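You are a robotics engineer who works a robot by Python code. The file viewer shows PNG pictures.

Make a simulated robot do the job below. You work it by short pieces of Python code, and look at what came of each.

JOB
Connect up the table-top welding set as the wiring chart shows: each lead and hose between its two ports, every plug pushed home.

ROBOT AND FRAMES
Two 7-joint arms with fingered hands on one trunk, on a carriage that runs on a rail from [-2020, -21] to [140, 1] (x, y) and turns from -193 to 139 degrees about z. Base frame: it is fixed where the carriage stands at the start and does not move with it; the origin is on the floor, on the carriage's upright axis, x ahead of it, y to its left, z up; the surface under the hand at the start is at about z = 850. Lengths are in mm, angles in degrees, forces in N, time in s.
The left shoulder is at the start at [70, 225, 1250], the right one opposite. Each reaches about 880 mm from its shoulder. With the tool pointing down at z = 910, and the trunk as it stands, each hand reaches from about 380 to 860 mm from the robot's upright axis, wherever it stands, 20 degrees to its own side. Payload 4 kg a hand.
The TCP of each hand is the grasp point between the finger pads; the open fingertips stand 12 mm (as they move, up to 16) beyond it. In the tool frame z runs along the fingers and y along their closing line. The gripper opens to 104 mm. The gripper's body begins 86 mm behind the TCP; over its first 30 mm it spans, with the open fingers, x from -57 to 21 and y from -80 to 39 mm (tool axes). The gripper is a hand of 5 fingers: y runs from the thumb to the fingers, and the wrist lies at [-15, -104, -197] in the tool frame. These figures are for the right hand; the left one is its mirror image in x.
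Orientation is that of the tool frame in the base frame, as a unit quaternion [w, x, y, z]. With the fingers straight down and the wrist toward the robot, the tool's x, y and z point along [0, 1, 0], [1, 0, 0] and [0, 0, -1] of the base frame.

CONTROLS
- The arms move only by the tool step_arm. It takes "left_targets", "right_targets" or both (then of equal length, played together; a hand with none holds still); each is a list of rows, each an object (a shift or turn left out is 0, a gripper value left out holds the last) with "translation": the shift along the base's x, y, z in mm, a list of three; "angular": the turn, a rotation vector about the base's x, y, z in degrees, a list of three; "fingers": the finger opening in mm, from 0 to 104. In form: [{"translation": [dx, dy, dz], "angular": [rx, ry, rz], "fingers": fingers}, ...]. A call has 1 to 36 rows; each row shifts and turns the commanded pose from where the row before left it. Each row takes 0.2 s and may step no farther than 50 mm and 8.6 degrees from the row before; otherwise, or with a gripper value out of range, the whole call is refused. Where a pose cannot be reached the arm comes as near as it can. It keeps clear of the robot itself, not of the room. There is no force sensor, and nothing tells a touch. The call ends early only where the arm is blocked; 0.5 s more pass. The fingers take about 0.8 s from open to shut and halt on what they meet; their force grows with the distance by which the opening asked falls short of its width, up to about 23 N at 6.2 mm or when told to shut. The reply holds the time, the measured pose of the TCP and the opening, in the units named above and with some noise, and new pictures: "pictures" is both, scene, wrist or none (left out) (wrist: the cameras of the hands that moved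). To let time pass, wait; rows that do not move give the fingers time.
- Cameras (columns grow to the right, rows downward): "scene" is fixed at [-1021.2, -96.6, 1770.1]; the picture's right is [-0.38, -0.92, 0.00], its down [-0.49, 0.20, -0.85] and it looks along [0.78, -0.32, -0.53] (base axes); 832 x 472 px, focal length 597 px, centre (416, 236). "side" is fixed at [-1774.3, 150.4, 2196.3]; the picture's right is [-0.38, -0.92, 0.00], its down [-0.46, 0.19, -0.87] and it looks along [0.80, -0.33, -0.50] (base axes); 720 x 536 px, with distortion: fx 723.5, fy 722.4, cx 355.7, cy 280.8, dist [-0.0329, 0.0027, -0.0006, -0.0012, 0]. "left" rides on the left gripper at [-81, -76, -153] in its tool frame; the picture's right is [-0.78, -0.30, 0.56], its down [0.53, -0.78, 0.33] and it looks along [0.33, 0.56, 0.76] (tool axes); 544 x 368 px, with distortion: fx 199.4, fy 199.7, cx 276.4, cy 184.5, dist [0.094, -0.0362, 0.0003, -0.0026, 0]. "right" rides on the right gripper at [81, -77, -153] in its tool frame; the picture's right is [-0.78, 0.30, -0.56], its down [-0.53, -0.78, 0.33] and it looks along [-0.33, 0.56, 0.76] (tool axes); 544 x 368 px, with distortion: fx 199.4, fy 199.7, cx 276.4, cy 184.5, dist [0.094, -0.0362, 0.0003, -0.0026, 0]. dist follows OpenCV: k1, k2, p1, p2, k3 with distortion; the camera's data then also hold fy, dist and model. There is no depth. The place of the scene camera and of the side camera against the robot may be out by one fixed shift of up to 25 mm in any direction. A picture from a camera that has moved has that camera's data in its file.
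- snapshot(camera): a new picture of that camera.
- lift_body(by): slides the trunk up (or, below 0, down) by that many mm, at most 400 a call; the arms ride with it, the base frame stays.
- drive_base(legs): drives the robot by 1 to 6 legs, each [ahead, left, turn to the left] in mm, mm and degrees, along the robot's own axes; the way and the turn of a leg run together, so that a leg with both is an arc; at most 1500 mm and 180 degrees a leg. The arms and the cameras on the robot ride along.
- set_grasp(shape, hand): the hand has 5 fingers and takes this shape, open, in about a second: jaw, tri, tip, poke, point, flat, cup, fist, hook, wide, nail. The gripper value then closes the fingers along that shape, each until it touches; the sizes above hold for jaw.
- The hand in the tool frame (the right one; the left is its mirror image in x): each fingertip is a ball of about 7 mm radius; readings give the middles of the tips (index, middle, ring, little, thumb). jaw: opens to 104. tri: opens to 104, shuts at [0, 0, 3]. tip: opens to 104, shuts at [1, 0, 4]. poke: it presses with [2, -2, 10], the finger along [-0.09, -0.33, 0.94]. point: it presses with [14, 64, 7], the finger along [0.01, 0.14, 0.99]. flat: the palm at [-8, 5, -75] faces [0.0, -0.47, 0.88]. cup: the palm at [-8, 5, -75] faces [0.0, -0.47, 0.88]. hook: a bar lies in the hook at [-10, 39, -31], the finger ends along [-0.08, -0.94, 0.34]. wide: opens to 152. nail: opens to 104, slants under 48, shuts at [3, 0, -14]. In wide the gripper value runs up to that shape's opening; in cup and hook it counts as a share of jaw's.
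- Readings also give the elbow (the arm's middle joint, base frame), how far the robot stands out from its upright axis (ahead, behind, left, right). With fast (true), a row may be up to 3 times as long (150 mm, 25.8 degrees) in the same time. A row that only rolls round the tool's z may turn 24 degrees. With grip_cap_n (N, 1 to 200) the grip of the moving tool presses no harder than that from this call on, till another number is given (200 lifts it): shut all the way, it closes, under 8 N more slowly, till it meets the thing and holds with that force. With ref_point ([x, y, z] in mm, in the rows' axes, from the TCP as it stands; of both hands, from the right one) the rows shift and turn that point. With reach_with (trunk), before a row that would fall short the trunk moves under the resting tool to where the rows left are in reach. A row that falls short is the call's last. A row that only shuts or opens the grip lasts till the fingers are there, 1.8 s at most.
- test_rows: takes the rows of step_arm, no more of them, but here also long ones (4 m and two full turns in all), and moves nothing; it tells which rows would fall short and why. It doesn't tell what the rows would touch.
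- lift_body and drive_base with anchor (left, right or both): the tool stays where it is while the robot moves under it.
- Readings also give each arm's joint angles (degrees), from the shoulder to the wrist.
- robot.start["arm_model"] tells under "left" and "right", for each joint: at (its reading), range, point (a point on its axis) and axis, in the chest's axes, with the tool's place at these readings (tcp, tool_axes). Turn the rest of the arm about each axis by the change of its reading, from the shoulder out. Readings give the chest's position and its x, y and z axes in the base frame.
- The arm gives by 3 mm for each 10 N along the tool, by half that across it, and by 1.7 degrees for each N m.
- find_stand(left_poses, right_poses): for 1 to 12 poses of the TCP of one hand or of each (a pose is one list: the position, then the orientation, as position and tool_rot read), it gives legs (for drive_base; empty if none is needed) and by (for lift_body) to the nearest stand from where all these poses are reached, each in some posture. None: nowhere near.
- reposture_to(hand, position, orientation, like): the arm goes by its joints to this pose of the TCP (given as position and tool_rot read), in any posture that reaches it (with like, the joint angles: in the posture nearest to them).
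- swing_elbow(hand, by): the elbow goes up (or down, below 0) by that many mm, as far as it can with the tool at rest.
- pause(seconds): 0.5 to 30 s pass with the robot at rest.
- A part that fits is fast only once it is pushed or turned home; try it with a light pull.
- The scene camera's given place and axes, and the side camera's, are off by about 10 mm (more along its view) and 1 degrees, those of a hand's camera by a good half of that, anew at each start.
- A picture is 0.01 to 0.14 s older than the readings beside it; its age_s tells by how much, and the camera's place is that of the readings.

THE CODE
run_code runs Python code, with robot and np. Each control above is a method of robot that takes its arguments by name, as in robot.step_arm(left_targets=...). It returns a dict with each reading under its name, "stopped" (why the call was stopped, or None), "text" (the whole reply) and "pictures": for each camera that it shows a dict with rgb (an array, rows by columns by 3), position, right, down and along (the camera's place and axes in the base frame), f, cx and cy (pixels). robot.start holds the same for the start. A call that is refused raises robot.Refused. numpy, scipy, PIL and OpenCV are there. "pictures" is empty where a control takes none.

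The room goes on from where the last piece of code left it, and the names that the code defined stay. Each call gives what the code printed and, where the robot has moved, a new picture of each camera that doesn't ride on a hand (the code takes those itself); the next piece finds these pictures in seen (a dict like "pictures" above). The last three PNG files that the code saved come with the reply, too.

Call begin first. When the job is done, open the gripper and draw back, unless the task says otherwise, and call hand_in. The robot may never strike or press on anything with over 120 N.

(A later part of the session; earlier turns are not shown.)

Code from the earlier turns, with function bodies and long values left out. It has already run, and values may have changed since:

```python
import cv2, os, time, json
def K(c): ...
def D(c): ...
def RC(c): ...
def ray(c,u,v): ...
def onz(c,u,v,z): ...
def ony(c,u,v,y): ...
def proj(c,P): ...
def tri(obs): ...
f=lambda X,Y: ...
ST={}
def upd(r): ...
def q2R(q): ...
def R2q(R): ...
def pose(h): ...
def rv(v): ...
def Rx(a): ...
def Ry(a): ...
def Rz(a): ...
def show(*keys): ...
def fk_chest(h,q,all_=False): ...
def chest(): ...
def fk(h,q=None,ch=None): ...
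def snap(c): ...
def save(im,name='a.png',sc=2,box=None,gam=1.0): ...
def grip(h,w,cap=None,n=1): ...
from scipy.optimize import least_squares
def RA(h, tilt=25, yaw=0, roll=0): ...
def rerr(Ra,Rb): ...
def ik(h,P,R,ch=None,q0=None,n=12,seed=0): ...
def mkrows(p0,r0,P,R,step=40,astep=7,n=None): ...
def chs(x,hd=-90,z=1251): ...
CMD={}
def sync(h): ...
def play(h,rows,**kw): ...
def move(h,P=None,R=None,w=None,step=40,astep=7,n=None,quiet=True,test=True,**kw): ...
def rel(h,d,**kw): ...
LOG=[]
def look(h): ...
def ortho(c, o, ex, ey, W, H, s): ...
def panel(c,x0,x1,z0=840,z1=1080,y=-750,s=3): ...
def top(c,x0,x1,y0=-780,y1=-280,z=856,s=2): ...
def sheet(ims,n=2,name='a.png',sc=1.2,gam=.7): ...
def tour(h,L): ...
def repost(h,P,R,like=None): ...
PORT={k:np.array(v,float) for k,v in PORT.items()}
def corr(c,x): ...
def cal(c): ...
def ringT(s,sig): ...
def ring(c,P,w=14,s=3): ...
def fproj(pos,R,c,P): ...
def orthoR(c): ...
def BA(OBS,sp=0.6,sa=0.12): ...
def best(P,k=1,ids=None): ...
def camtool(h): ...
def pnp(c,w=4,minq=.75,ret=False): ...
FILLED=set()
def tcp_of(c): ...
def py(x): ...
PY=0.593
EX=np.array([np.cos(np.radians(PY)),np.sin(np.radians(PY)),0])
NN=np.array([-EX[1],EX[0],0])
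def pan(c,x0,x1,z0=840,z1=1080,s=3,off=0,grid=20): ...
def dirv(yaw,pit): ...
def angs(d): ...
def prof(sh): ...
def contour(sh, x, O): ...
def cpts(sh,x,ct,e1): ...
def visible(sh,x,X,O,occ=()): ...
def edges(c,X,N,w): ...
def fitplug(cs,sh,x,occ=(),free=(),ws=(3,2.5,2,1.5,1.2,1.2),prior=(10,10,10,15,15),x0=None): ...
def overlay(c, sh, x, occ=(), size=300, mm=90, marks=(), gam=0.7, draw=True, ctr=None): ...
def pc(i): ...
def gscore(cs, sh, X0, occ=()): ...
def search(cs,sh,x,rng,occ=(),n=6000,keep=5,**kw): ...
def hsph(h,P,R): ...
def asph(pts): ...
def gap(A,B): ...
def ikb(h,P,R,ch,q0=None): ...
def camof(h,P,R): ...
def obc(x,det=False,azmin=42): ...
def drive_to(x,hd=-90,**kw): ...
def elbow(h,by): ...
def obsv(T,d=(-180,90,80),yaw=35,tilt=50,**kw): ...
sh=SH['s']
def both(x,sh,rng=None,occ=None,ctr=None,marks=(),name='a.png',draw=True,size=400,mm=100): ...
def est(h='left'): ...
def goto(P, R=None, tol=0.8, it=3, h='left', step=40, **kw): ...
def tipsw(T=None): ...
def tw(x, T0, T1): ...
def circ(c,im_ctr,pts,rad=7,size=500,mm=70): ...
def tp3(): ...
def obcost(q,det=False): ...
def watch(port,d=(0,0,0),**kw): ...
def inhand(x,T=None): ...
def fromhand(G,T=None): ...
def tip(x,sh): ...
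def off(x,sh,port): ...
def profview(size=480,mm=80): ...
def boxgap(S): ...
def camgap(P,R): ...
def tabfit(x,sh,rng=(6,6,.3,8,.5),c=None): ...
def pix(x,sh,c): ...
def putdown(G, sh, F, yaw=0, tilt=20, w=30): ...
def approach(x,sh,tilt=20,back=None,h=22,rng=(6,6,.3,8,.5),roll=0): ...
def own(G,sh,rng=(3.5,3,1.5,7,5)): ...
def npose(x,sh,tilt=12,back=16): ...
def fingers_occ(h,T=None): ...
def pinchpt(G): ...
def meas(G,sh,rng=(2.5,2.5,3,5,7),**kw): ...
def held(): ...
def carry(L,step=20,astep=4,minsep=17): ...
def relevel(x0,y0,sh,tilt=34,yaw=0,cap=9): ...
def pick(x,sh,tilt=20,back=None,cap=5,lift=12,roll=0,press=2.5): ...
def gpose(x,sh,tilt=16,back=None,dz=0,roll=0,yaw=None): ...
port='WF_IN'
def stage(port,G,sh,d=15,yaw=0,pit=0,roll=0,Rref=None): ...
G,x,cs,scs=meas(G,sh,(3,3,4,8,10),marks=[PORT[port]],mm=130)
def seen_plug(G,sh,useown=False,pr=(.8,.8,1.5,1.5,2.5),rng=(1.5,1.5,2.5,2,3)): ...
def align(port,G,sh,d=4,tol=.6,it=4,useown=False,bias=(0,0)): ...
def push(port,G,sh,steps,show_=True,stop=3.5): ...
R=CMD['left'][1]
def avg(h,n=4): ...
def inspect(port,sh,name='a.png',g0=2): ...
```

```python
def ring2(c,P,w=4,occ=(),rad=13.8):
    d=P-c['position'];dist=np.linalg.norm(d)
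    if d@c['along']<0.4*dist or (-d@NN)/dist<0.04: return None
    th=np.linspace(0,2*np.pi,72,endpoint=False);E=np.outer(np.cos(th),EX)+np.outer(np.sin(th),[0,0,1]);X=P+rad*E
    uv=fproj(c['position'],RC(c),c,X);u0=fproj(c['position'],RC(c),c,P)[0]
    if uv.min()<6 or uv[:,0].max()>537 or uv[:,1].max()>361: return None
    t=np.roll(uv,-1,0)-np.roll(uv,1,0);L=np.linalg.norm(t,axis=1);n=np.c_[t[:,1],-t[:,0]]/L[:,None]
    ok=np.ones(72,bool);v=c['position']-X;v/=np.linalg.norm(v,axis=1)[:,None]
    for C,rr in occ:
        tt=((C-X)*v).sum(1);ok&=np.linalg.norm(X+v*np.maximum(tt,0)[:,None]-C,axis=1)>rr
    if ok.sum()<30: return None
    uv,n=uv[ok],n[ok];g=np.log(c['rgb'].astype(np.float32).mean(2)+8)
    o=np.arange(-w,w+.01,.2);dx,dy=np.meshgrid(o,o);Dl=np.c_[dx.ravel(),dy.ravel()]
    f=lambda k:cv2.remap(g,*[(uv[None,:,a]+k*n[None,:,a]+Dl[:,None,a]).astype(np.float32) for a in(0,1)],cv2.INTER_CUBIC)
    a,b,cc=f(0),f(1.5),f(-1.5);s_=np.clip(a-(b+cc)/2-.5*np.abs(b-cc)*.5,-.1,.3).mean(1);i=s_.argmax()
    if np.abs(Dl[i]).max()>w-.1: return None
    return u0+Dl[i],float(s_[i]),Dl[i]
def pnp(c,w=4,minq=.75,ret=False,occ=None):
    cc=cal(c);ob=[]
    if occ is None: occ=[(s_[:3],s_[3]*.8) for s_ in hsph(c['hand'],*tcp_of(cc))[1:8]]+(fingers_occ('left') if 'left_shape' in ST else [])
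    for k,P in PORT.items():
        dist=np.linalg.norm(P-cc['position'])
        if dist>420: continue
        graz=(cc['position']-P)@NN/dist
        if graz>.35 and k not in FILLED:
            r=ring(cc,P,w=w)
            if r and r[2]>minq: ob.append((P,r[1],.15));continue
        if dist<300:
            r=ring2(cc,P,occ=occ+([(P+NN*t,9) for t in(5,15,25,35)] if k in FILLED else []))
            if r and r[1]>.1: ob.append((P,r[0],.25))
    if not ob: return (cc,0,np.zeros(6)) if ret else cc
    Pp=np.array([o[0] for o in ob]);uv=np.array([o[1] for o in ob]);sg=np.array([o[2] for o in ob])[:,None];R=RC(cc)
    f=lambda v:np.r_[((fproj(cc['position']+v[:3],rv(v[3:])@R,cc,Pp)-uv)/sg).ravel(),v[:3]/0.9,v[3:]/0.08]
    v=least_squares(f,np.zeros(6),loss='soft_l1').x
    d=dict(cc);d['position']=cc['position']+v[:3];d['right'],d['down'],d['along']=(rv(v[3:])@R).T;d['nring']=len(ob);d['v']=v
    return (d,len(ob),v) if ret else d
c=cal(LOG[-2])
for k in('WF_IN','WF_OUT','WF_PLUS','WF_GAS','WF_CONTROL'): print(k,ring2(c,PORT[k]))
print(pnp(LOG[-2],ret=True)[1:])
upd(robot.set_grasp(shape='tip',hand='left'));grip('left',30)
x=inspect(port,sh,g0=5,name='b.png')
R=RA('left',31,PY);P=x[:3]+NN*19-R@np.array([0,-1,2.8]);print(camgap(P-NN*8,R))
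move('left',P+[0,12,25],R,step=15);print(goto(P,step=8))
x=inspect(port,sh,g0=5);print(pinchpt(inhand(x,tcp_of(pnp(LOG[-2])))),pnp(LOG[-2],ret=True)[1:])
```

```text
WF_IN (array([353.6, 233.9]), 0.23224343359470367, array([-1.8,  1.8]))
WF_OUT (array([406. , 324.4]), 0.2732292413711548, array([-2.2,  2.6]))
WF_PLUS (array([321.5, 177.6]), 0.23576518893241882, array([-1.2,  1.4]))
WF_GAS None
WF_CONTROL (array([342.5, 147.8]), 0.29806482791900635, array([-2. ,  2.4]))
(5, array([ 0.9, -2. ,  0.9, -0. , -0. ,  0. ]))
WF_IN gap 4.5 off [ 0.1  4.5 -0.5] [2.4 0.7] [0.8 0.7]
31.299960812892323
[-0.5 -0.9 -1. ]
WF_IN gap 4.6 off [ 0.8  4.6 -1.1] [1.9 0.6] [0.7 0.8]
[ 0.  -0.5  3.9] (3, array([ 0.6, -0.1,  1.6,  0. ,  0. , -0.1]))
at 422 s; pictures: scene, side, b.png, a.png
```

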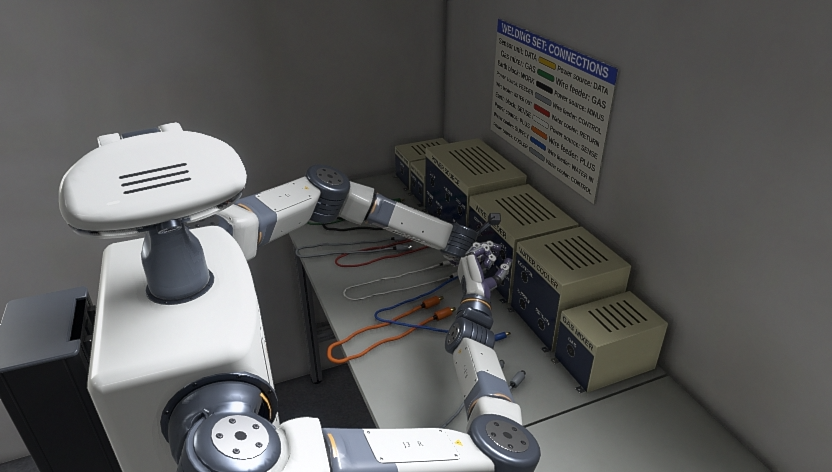

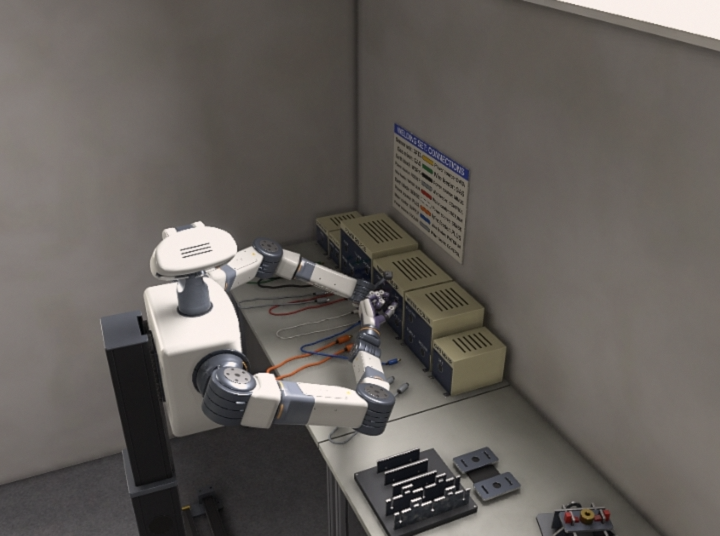

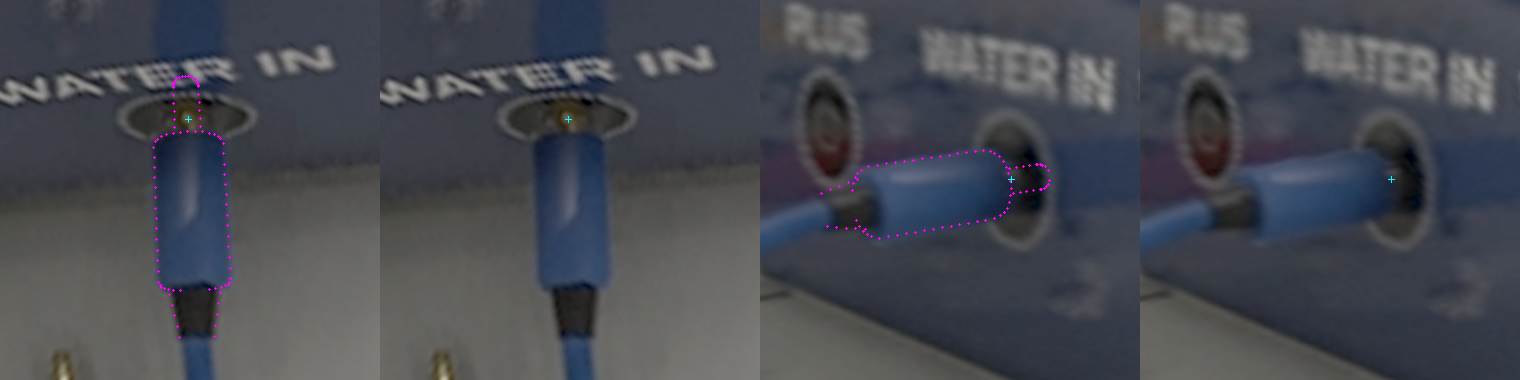

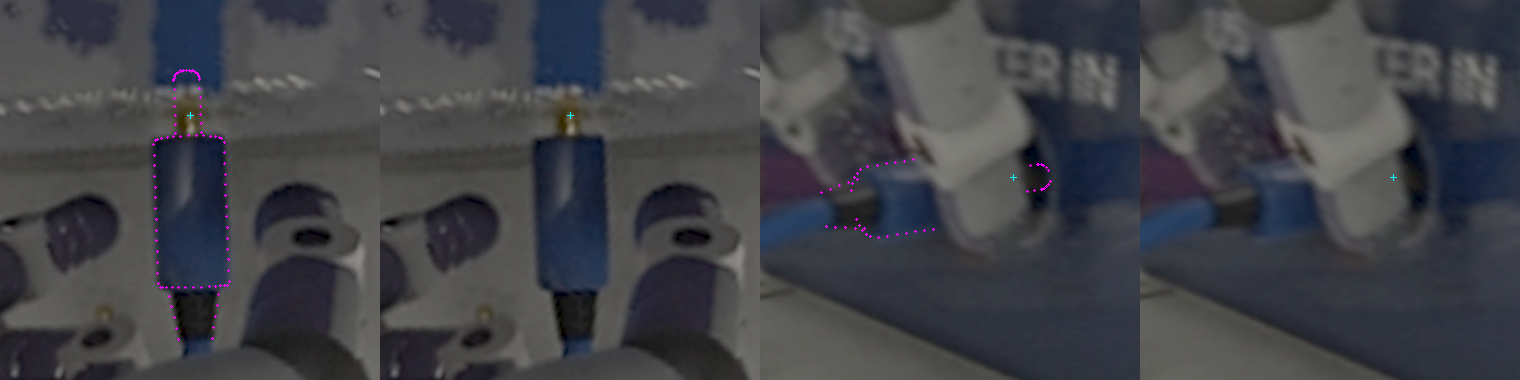

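```python
def gapown(port,sh,g0):
    c=pnp(look('left'));occ=fingers_occ('left',tcp_of(c));x0=np.r_[PORT[port]+NN*g0,PY,0]
    x,_,scs=search([c],sh,x0,[1.2,4,.3,4,.5],occ,n=1500,keep=2);return (x[:3]-PORT[port])@NN,x,c,scs
def home(port,sh,steps,g0=4.5,stop=7,name='a.png'):
    t=[];p0=est();c0=CMD['left'][0].copy();g=g0
    for s_ in steps:
        rel('left',-NN*s_,test=False,step=2.5)
        g,x,c,scs=gapown(port,sh,max(g-1,2));p=est();adv=(p0-p)@NN;lag=(c0-CMD['left'][0])@NN-adv
        print(' cmd',round((c0-CMD['left'][0])@NN,1),'hand',round(adv,1),'lag',round(lag,1),'gap',round(g,1),x[3].round(1),scs,c.get('nring'),tp3())
        t.append(overlay(c,sh,x,(),260,65,[PORT[port]],draw=False,ctr=PORT[port]+NN*14,gam=.55))
        if lag>stop or held()<12: break
    sheet(t,6,name,1,gam=1);return g,lag
def move(h,P=None,R=None,w=None,step=40,astep=7,n=None,quiet=True,test=True,**kw):
    p0,r0=CMD[h]
    P=p0 if P is None else np.array(P,float); R=r0 if R is None else R
    rows=mkrows(p0,r0,P,R,step,astep,n)
    if test:
        t=robot.test_rows(**{h+'_targets':rows[:36]})
        if not t['text'].startswith('every row is in reach'):
            raise RuntimeError('NOT IN REACH '+h+' '+t['text'][:330])
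    if w is not None: rows[0]['fingers']=float(w)
    ok=play(h,rows,**kw)
    p,r=pose(h)
    if ok: CMD[h]=(P,R)
    else: raise RuntimeError('stopped '+str(ST['stopped']))
    e=p-P;ea=rerr(r,R)
    if not quiet or np.linalg.norm(e)>7 or np.linalg.norm(ea)>1.5: print(h,'at',p,'err',e,ea,'elbow',ST[h+'_elbow'])
    return ok
grip('left',0,cap=200,n=2);print(tp3())
g,lag=home(port,sh,[2,2,2,2,2,1.5],stop=5.5)
```

```text
[[-1.4, 10.5, 3.8], [9.1, -2.6, -54.4], [0.2, -12.8, 2.8]]
 cmd 2.0 hand -0.4 lag 2.4 gap 4.6 0.0 [0.6] 3 [[-1.4, 10.5, 3.8], [8.7, -1.4, -59.4], [0.6, -11.9, 3.1]]
 cmd 4.0 hand -0.2 lag 4.2 gap 6.2 7.8 [0.7] 3 [[-1.4, 10.5, 3.8], [8.7, -1.4, -59.4], [0.6, -11.9, 3.1]]
 cmd 6.0 hand 0.6 lag 5.4 gap 4.6 -1.3 [0.6] 3 [[-1.4, 10.5, 3.8], [8.7, -1.4, -59.4], [0.6, -11.9, 3.1]]
 cmd 8.0 hand 1.5 lag 6.5 gap 4.9 -1.3 [0.6] 3 [[-1.4, 10.5, 3.8], [8.7, -1.4, -59.4], [1.6, -12.1, 2.8]]
at 426 s; pictures: scene, side, a.png
```

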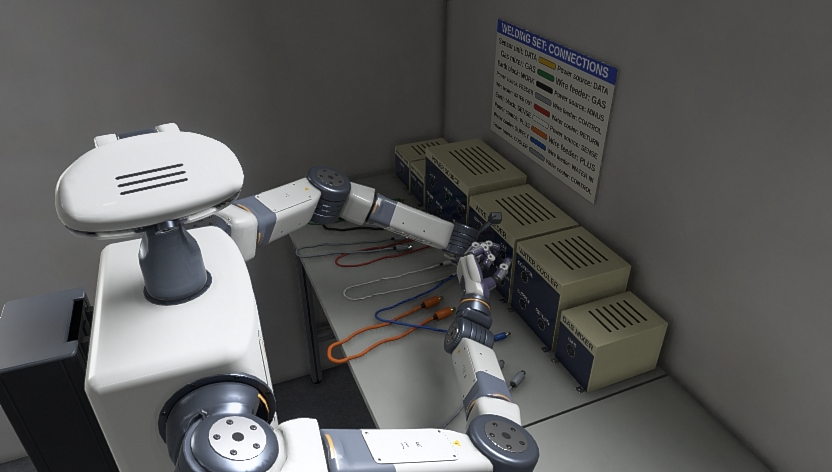

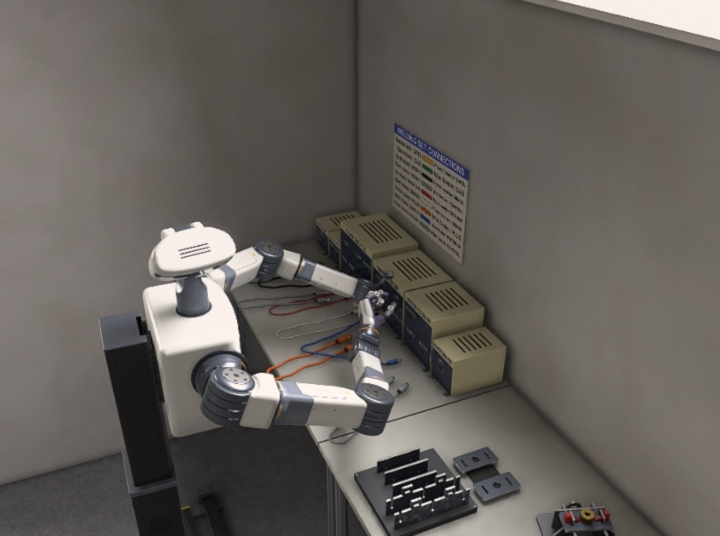

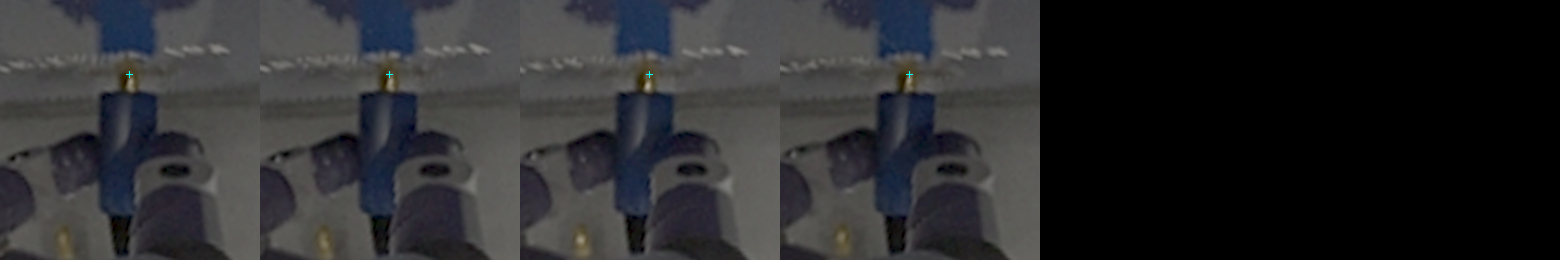

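```python
g,lag=home(port,sh,[2,2],stop=5.5)
print(rerr(pose('left')[1],CMD['left'][1]),pose('left')[0]-CMD['left'][0])
```

```text
left at [  69.2 -726.3  898.9] err [2.1 8.6 0.2] [0.1 0.2 0.3] elbow [53.3, -340.0, 1190.5]
 cmd 2.0 hand -0.4 lag 2.4 gap 4.5 -2.1 [0.6] 3 [[-1.4, 10.5, 3.8], [8.7, -1.4, -59.4], [1.6, -12.1, 2.8]]
left at [  69.1 -726.6  898.8] err [ 2.  10.3  0.1] [0.2 0.  0.3] elbow [53.3, -340.3, 1188.2]
 cmd 4.0 hand -0.2 lag 4.2 gap 4.4 -2.0 [0.6] 3 [[-1.4, 10.5, 3.8], [8.7, -1.4, -59.4], [2.5, -12.3, 2.0]]
[0.2 0.  0.3] [ 2.  10.3  0.1]
at 427 s; pictures: scene, side, a.png
```

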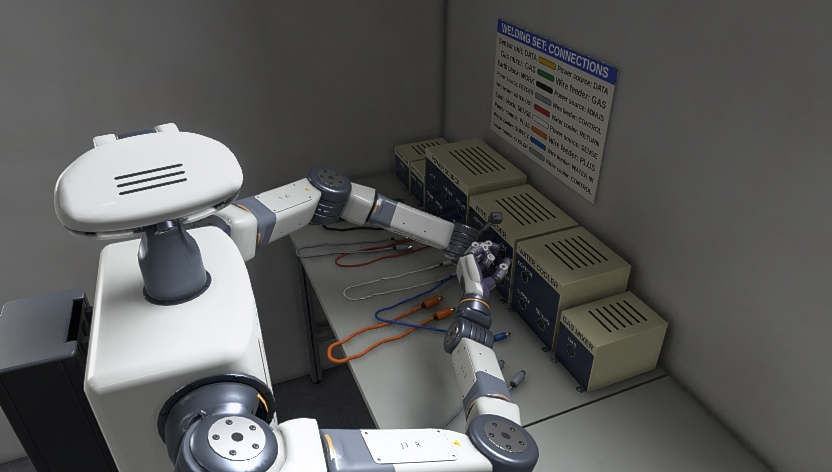

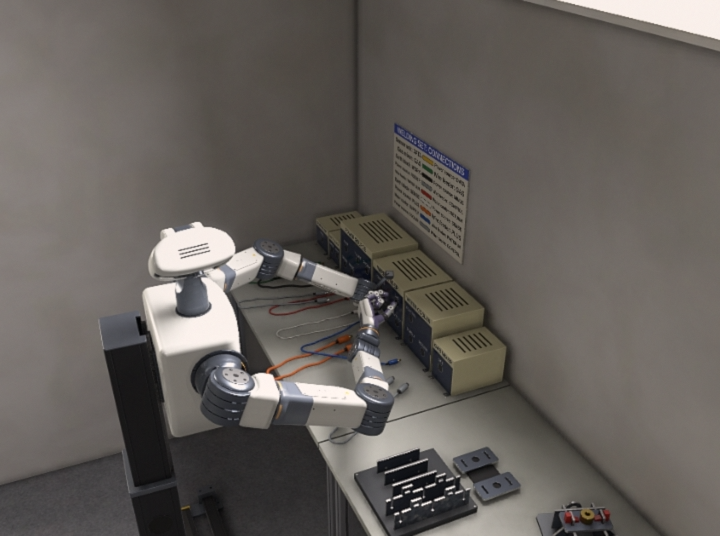

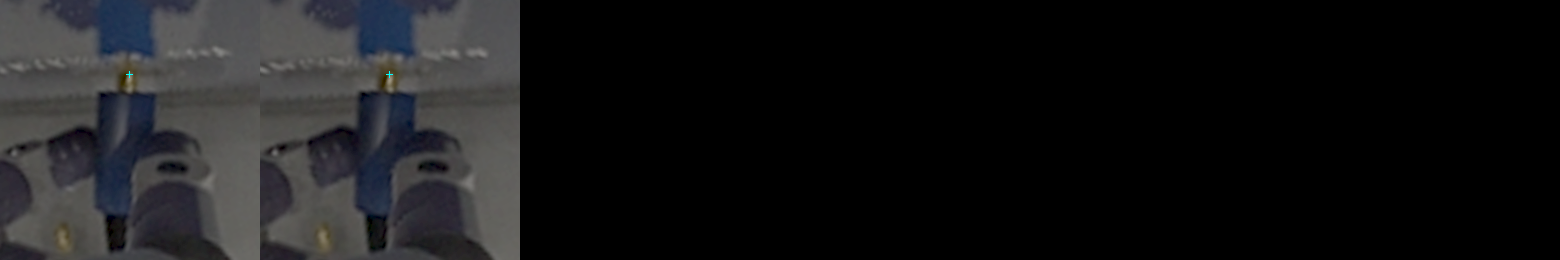

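```python
rel('left',NN*11,test=False,step=4);print(pose('left')[0]-CMD['left'][0],est()-CMD['left'][0])
g,lag=home(port,sh,[-1.5]*4,stop=5.5)
print(pose('left')[0]-CMD['left'][0])
```

```text
[1.1 0.2 0.3] [-0.2  1.  -0.8]
 cmd -1.5 hand -0.8 lag -0.7 gap 4.4 1.0 [0.6] 2 [[-1.4, 10.5, 3.8], [8.7, -1.4, -59.4], [-1.3, -12.2, 3.1]]
 cmd -3.0 hand -1.4 lag -1.6 gap 6.1 10.0 [0.6] 2 [[-1.4, 10.5, 3.8], [8.7, -1.4, -59.4], [-2.6, -11.9, 2.8]]
 cmd -4.5 hand -2.2 lag -2.3 gap 6.0 5.7 [0.8] 3 [[-1.4, 10.5, 3.8], [8.7, -1.4, -59.4], [-2.6, -11.9, 2.8]]
 cmd -6.0 hand -4.1 lag -1.9 gap 8.1 6.7 [0.8] 3 [[-1.4, 10.5, 3.8], [8.7, -1.4, -59.4], [-2.6, -11.9, 2.8]]
[-0.2 -2.1 -0.5]
at 430 s; pictures: scene, side, a.png
```

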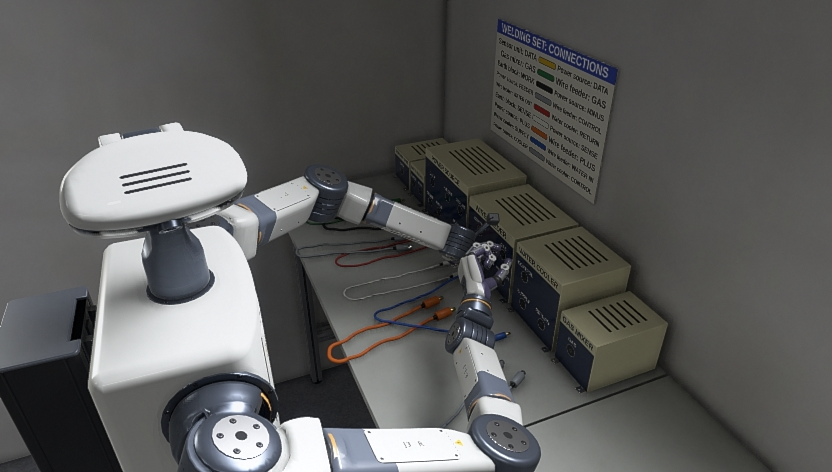

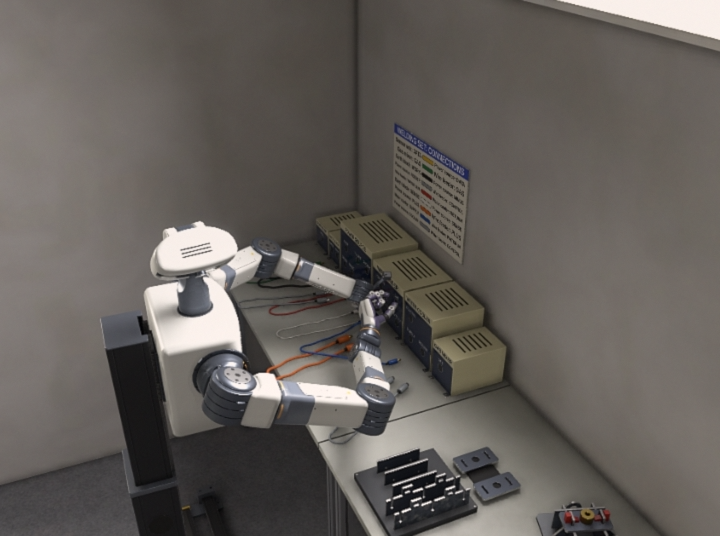

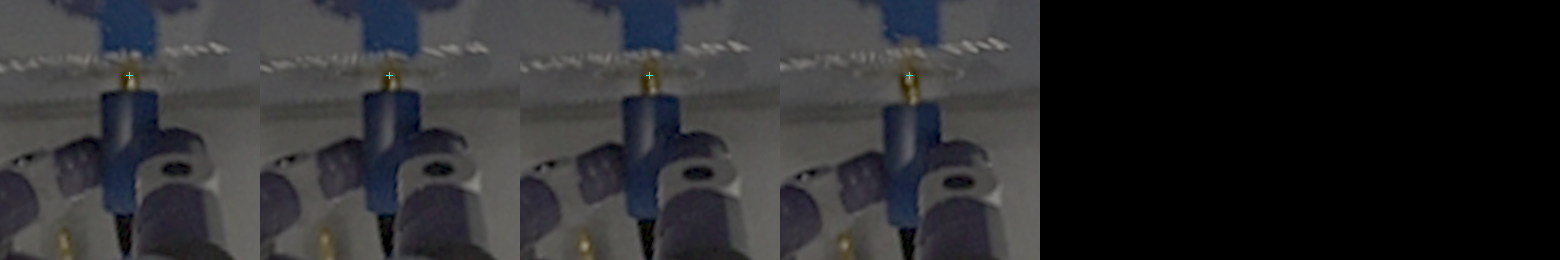

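```python
g,lag=home(port,sh,[3,2,2,2,2,2],g0=8,stop=8.5)
print(pose('left')[0]-CMD['left'][0])
c=pnp(avg('right'));save(overlay(c,sh,x,(),700,330,draw=False,ctr=PORT[port]+[0,40,90]),'b.png',1)
```

```text
cmd 3.0 hand -0.1 lag 3.1 gap 8.3 2.8 [0.7] 3 [[-1.4, 10.5, 3.8], [8.7, -1.4, -59.4], [-0.5, -12.0, 3.1]]
 cmd 5.0 hand 1.2 lag 3.8 gap 6.4 -1.2 [0.8] 3 [[-1.4, 10.5, 3.8], [8.7, -1.4, -59.4], [0.0, -11.9, 2.5]]
 cmd 7.0 hand 3.7 lag 3.3 gap 6.2 -0.3 [0.8] 3 [[-1.4, 10.5, 3.8], [8.7, -1.4, -59.4], [0.0, -11.9, 2.5]]
 cmd 9.0 hand 4.0 lag 5.0 gap 6.1 -0.3 [0.7] 3 [[-1.4, 10.5, 3.8], [8.7, -1.4, -59.4], [1.1, -12.1, 3.0]]
 cmd 11.0 hand 5.1 lag 5.9 gap 6.5 2.7 [0.7] 3 [[-1.4, 10.5, 3.8], [8.7, -1.4, -59.4], [1.1, -12.1, 3.0]]
 cmd 13.0 hand 4.7 lag 8.3 gap 6.7 5.1 [0.7] 3 [[-1.4, 10.5, 3.8], [8.7, -1.4, -59.4], [1.7, -11.6, 3.1]]
[1.9 6.4 0.2]
at 434 s; pictures: scene, side, a.png, b.png
```

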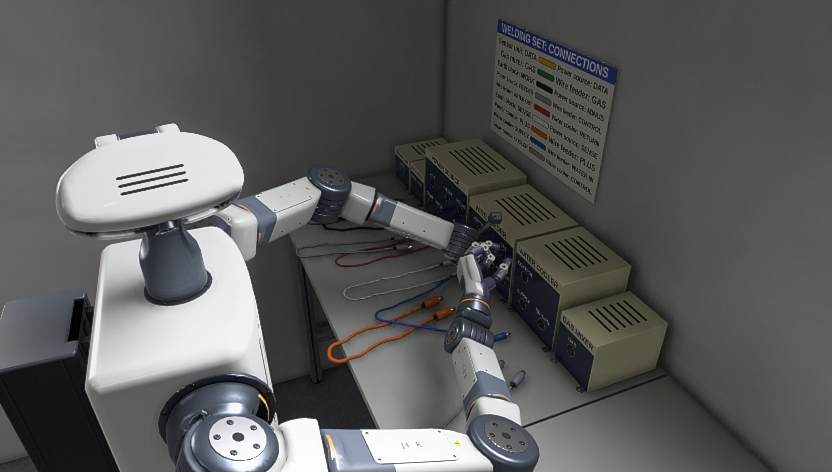

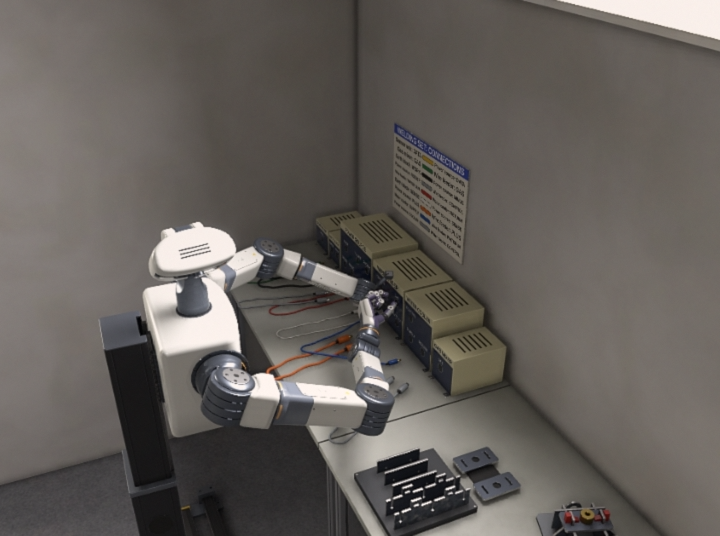

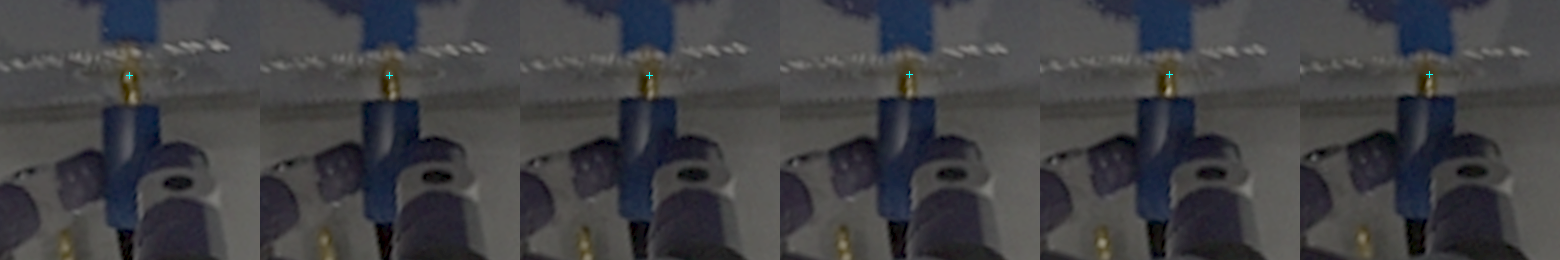

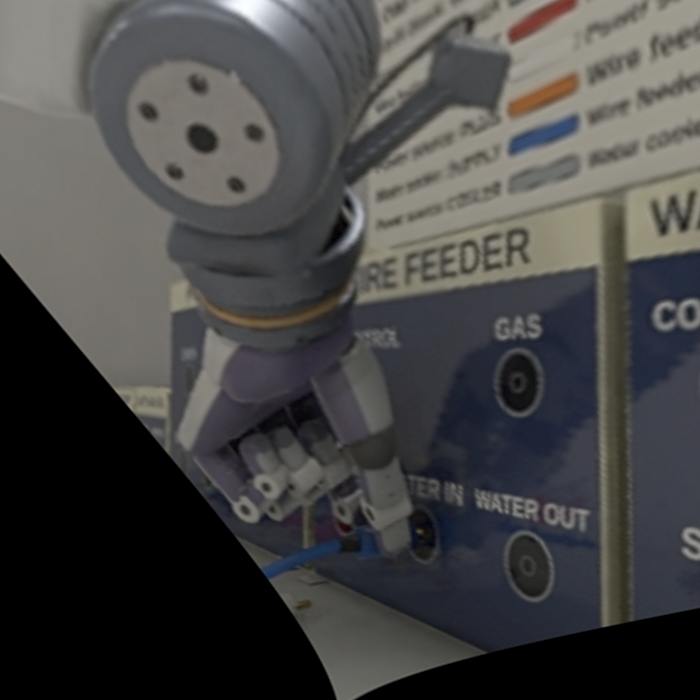

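```python
def gapq(port,sh):
    # gap from the left camera: axis fixed at the socket, yaw and pitch nearly so
    c=pnp(look('left'));occ=fingers_occ('left',tcp_of(c));out=[]
    X0=np.array([np.r_[PORT[port]+NN*g+EX*dx,PY+yw,0] for g in np.arange(-1.5,13,.25) for dx in(-1,-.5,0,.5,1) for yw in(-4,-2,0,2,4)])
    s2=sh.copy();s2[3]=1.;s_=gscore([c],s2,X0,occ);x=X0[s_.argmax()];return (x[:3]-PORT[port])@NN,x,c,s_.max()
def wig(port,sh,offs,name='a.png',done=1.0):
    c0=CMD['left'][0].copy();t=[]
    for o in offs:
        move('left',c0+EX*o[0]-NN*o[1]+[0,0,o[2]],test=False,step=3)
        g,x,c,s_=gapq(port,sh);print(' ',o,'gap',round(g,2),'yaw',round(x[3],1),'err',pose('left')[0]-CMD['left'][0],round(s_,2),tp3()[::2])
        t.append(overlay(c,sh,x,(),220,55,[PORT[port]],draw=False,ctr=PORT[port]+NN*14,gam=.55))
        if g<done:break
    sheet(t,7,name,1,gam=1);return g
g=wig(port,sh,[(-1,0,-1.5),(-2,0,-3),(0,0,-3),(-3,0,-1.5),(-3,0,1),(-1,0,2),(-1,0,0)])
```

```text
left at [  68.8 -726.6  898.7] err [2.8 6.3 1.5] [ 0.1 -0.2  0.4] elbow [56.0, -340.8, 1192.5]
  (-1, 0, -1.5) gap 5.25 yaw -1.4 err [2.8 6.3 1.5] 0.68 [[-1.4, 10.5, 3.8], [1.2, -12.6, 3.2]]
left at [  67.5 -726.   898. ] err [2.5 7.  2.3] [ 0.1 -0.1  0.5] elbow [57.3, -337.7, 1193.8]
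  (-2, 0, -3) gap 5.0 yaw 0.6 err [2.5 7.  2.3] 0.64 [[-1.4, 10.5, 3.8], [1.2, -12.6, 3.2]]
left at [  67.8 -726.   898.1] err [0.8 6.9 2.4] [0.1 0.  0.3] elbow [57.3, -337.7, 1193.8]
  (0, 0, -3) gap 5.0 yaw 0.6 err [0.8 6.9 2.4] 0.67 [[-1.4, 10.5, 3.8], [1.2, -12.6, 3.2]]
left at [  67.8 -727.2  900. ] err [3.8 5.8 2.8] [ 0.2 -0.2  0.6] elbow [57.9, -340.0, 1193.8]
  (-3, 0, -1.5) gap 4.5 yaw 0.6 err [3.8 5.8 2.8] 0.67 [[-1.4, 10.5, 3.8], [-0.9, -12.1, 3.0]]
left at [  66.3 -726.4  900.9] err [2.3 6.6 1.2] [ 0.3 -0.   0.5] elbow [53.7, -342.0, 1193.3]
  (-3, 0, 1) gap 3.75 yaw 0.6 err [2.3 6.6 1.2] 0.66 [[-1.4, 10.5, 3.8], [-0.9, -12.1, 3.0]]
left at [  67.9 -725.9  900.4] err [ 1.9  7.  -0.3] [0.3 0.1 0.3] elbow [52.7, -340.5, 1193.4]
  (-1, 0, 2) gap 3.5 yaw -1.4 err [ 1.9  7.  -0.3] 0.67 [[-1.4, 10.5, 3.8], [-0.9, -12.1, 3.0]]
  (-1, 0, 0) gap 2.25 yaw 0.6 err [1.  4.3 1.1] 0.65 [[-1.4, 10.5, 3.8], [-0.9, -12.1, 3.0]]
at 438 s; pictures: scene, side, a.png
```

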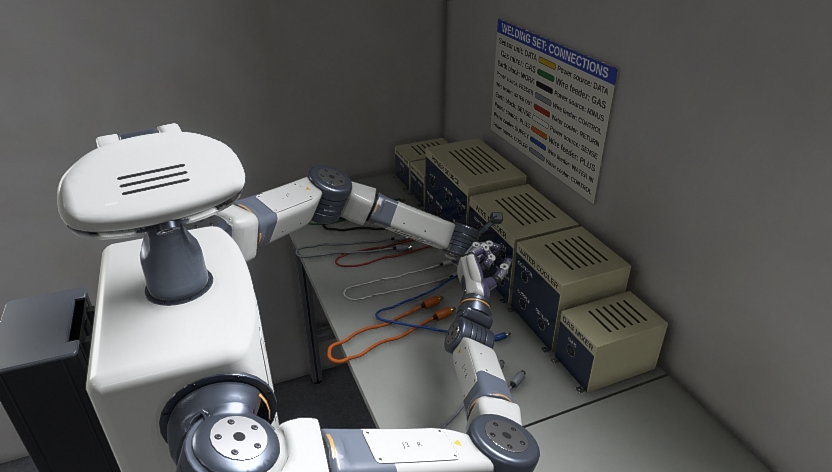

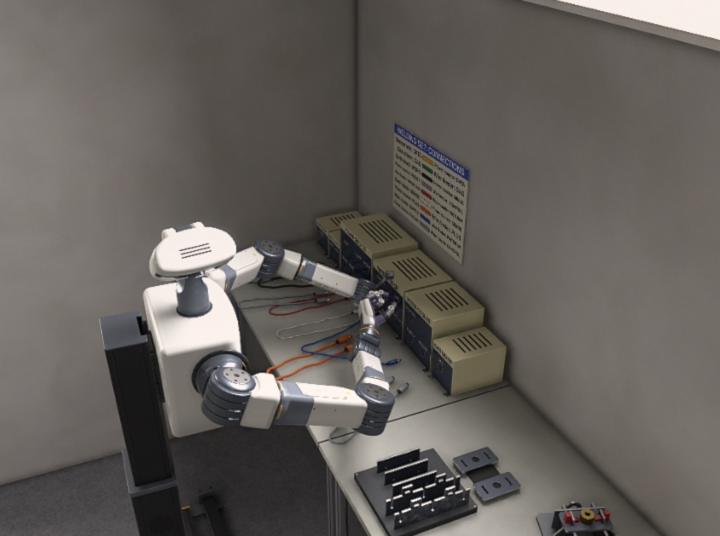

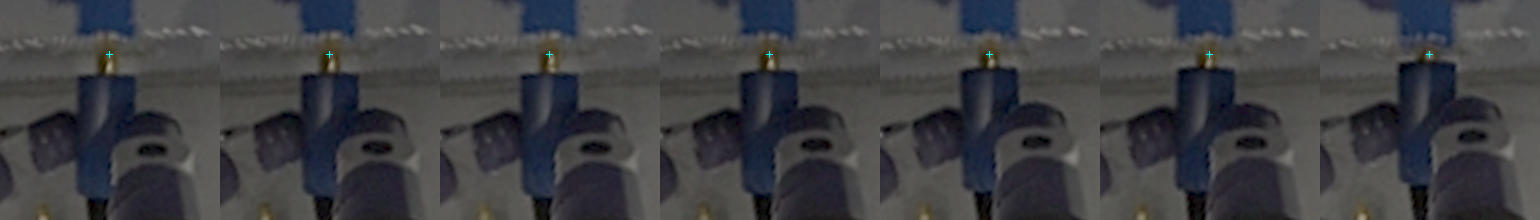

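```python
g=wig(port,sh,[(1,1,-1),(-1,2,-2),(-2,2,0),(0,2,2),(1,3,0),(-1,3,-2),(-2,3,1),(0,3,0)],done=-2)
```

```text
(1, 1, -1) gap 1.75 yaw 0.6 err [0.1 4.8 1.9] 0.61 [[-1.4, 10.5, 3.8], [-0.9, -12.1, 3.0]]
  (-1, 2, -2) gap 0.25 yaw 2.6 err [1.9 4.9 1.9] 0.55 [[-1.4, 10.5, 3.8], [-0.3, -12.1, 3.0]]
  (-2, 2, 0) gap 0.0 yaw 2.6 err [2.5 4.8 0.4] 0.55 [[-1.4, 10.5, 3.8], [-0.3, -12.1, 3.0]]
  (0, 2, 2) gap 0.25 yaw 0.6 err [ 1.   5.9 -0.3] 0.57 [[-1.4, 10.5, 3.8], [-0.3, -12.1, 3.0]]
  (1, 3, 0) gap -0.5 yaw 0.6 err [0.6 5.1 1.6] 0.54 [[-1.4, 10.5, 3.8], [-0.3, -12.1, 3.0]]
  (-1, 3, -2) gap -0.5 yaw 0.6 err [2.4 5.2 3.2] 0.54 [[-1.4, 10.5, 3.8], [-0.3, -12.1, 3.0]]
  (-2, 3, 1) gap -1.0 yaw 2.6 err [3.2 5.  0.5] 0.55 [[-1.4, 10.5, 3.8], [-1.3, -10.7, 2.2]]
  (0, 3, 0) gap -0.0 yaw 2.6 err [1.3 4.9 1.5] 0.52 [[-1.4, 10.5, 3.8], [-0.2, -11.5, 2.9]]
at 442 s; pictures: scene, side, a.png
```

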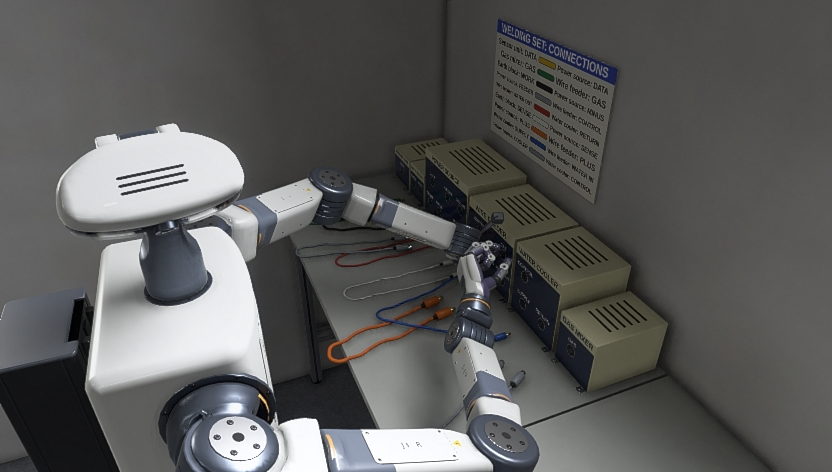

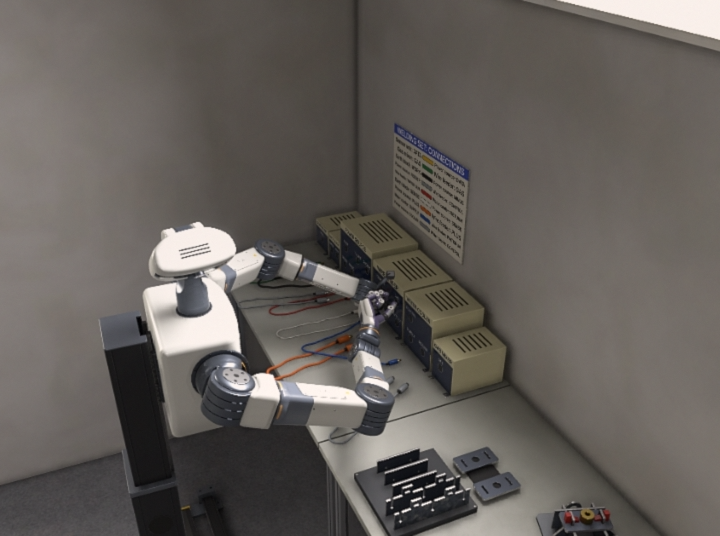

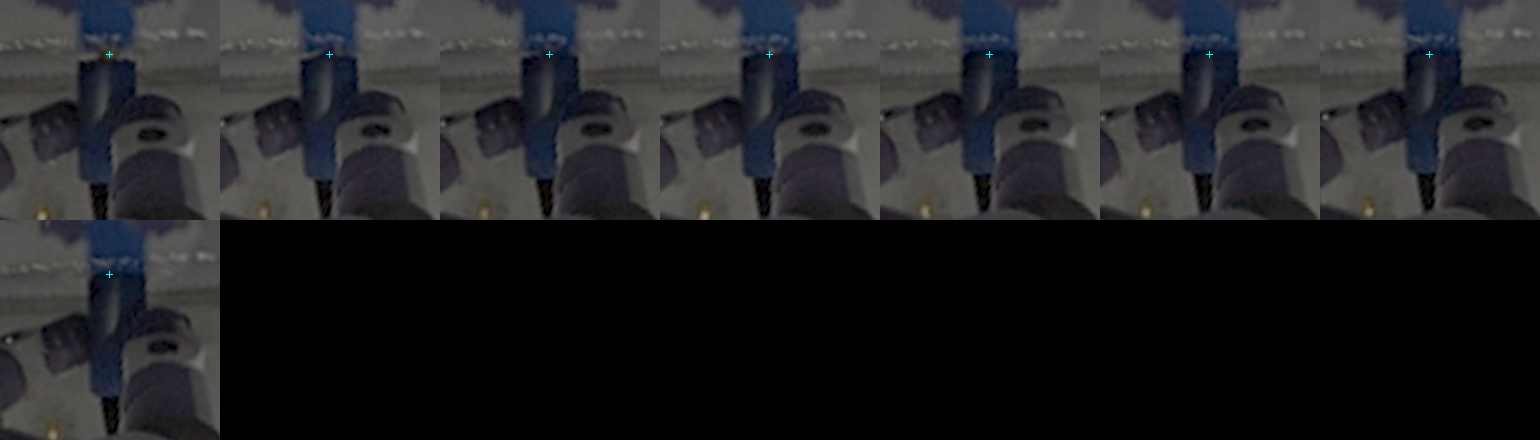

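```python
g=wig(port,sh,[(1,-4.5,1),(1,-6,1),(1,-7.5,1),(1,-9,1),(1,-4,1)],done=-5)
```

```text
(1, -4.5, 1) gap -0.75 yaw 0.6 err [ 1.4  2.1 -0.5] 0.54 [[-1.4, 10.5, 3.8], [-1.4, -12.4, 2.9]]
  (1, -6, 1) gap -0.75 yaw 0.6 err [ 1.5  0.8 -0.4] 0.55 [[-1.4, 10.5, 3.8], [-1.4, -12.4, 2.9]]
  (1, -7.5, 1) gap -0.25 yaw 2.6 err [ 0.8 -0.8 -0.8] 0.56 [[-1.4, 10.5, 3.8], [-2.4, -12.0, 2.5]]
  (1, -9, 1) gap 0.0 yaw 2.6 err [ 0.5 -2.  -0.9] 0.54 [[-1.4, 10.5, 3.8], [-2.5, -12.0, 3.3]]
  (1, -4, 1) gap -0.75 yaw 0.6 err [0.7 1.7 0.6] 0.55 [[-1.4, 10.5, 3.8], [-0.7, -11.6, 2.8]]
at 445 s; pictures: scene, side, a.png
```

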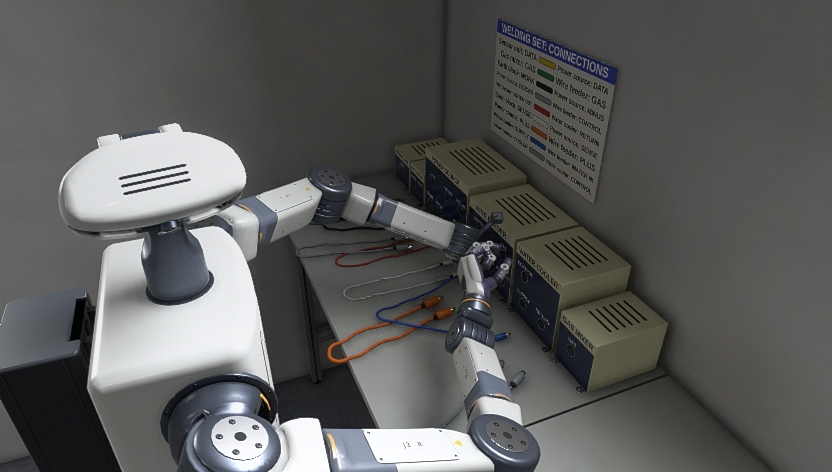

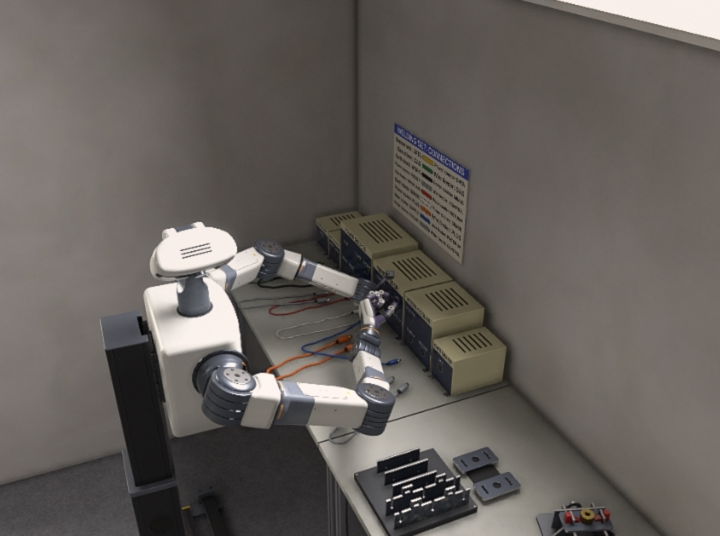

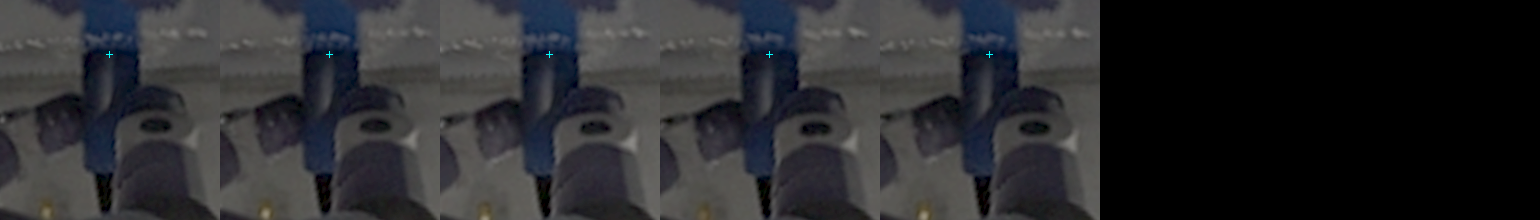

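```python
def seq(h,pts,step=3):
    # several small shifts in one call
    rows=[];p=CMD[h][0].copy()
    for q in pts: rows+=mkrows(p,CMD[h][1],q,CMD[h][1],step);p=np.array(q,float)
    if not play(h,rows): raise RuntimeError('stopped')
    CMD[h]=(p,CMD[h][1])
def release(port,w=30):
    grip('left',w,cap=200);R=CMD['left'][1]
    rel('left',-R[:,2]*22+NN*8,step=8)
    move('left',PORT[port]+[25,70,40],RA('left',30,0),step=15,astep=4)
c0=CMD['left'][0].copy();seq('left',[c0-NN*3,c0-NN*3+[-1.5,0,-1],c0-NN*3+[1,0,1],c0-NN*3,c0])
release(port)
x=inspect(port,sh,g0=1)
watch(port,d=(-200,60,60))
move('left',[20,-560,1080],RA('left',15,-20));c=pnp(look('left'));save(top(c,-260,400,-780,-330,857,1.8),'b.png',1,gam=.7)
```

```text
WF_IN gap -1.8 off [ 0.1 -1.8  0.2] [ 0.5 -0.2] [0.6 0.6]
at 454 s; pictures: scene, side, a.png, b.png
```

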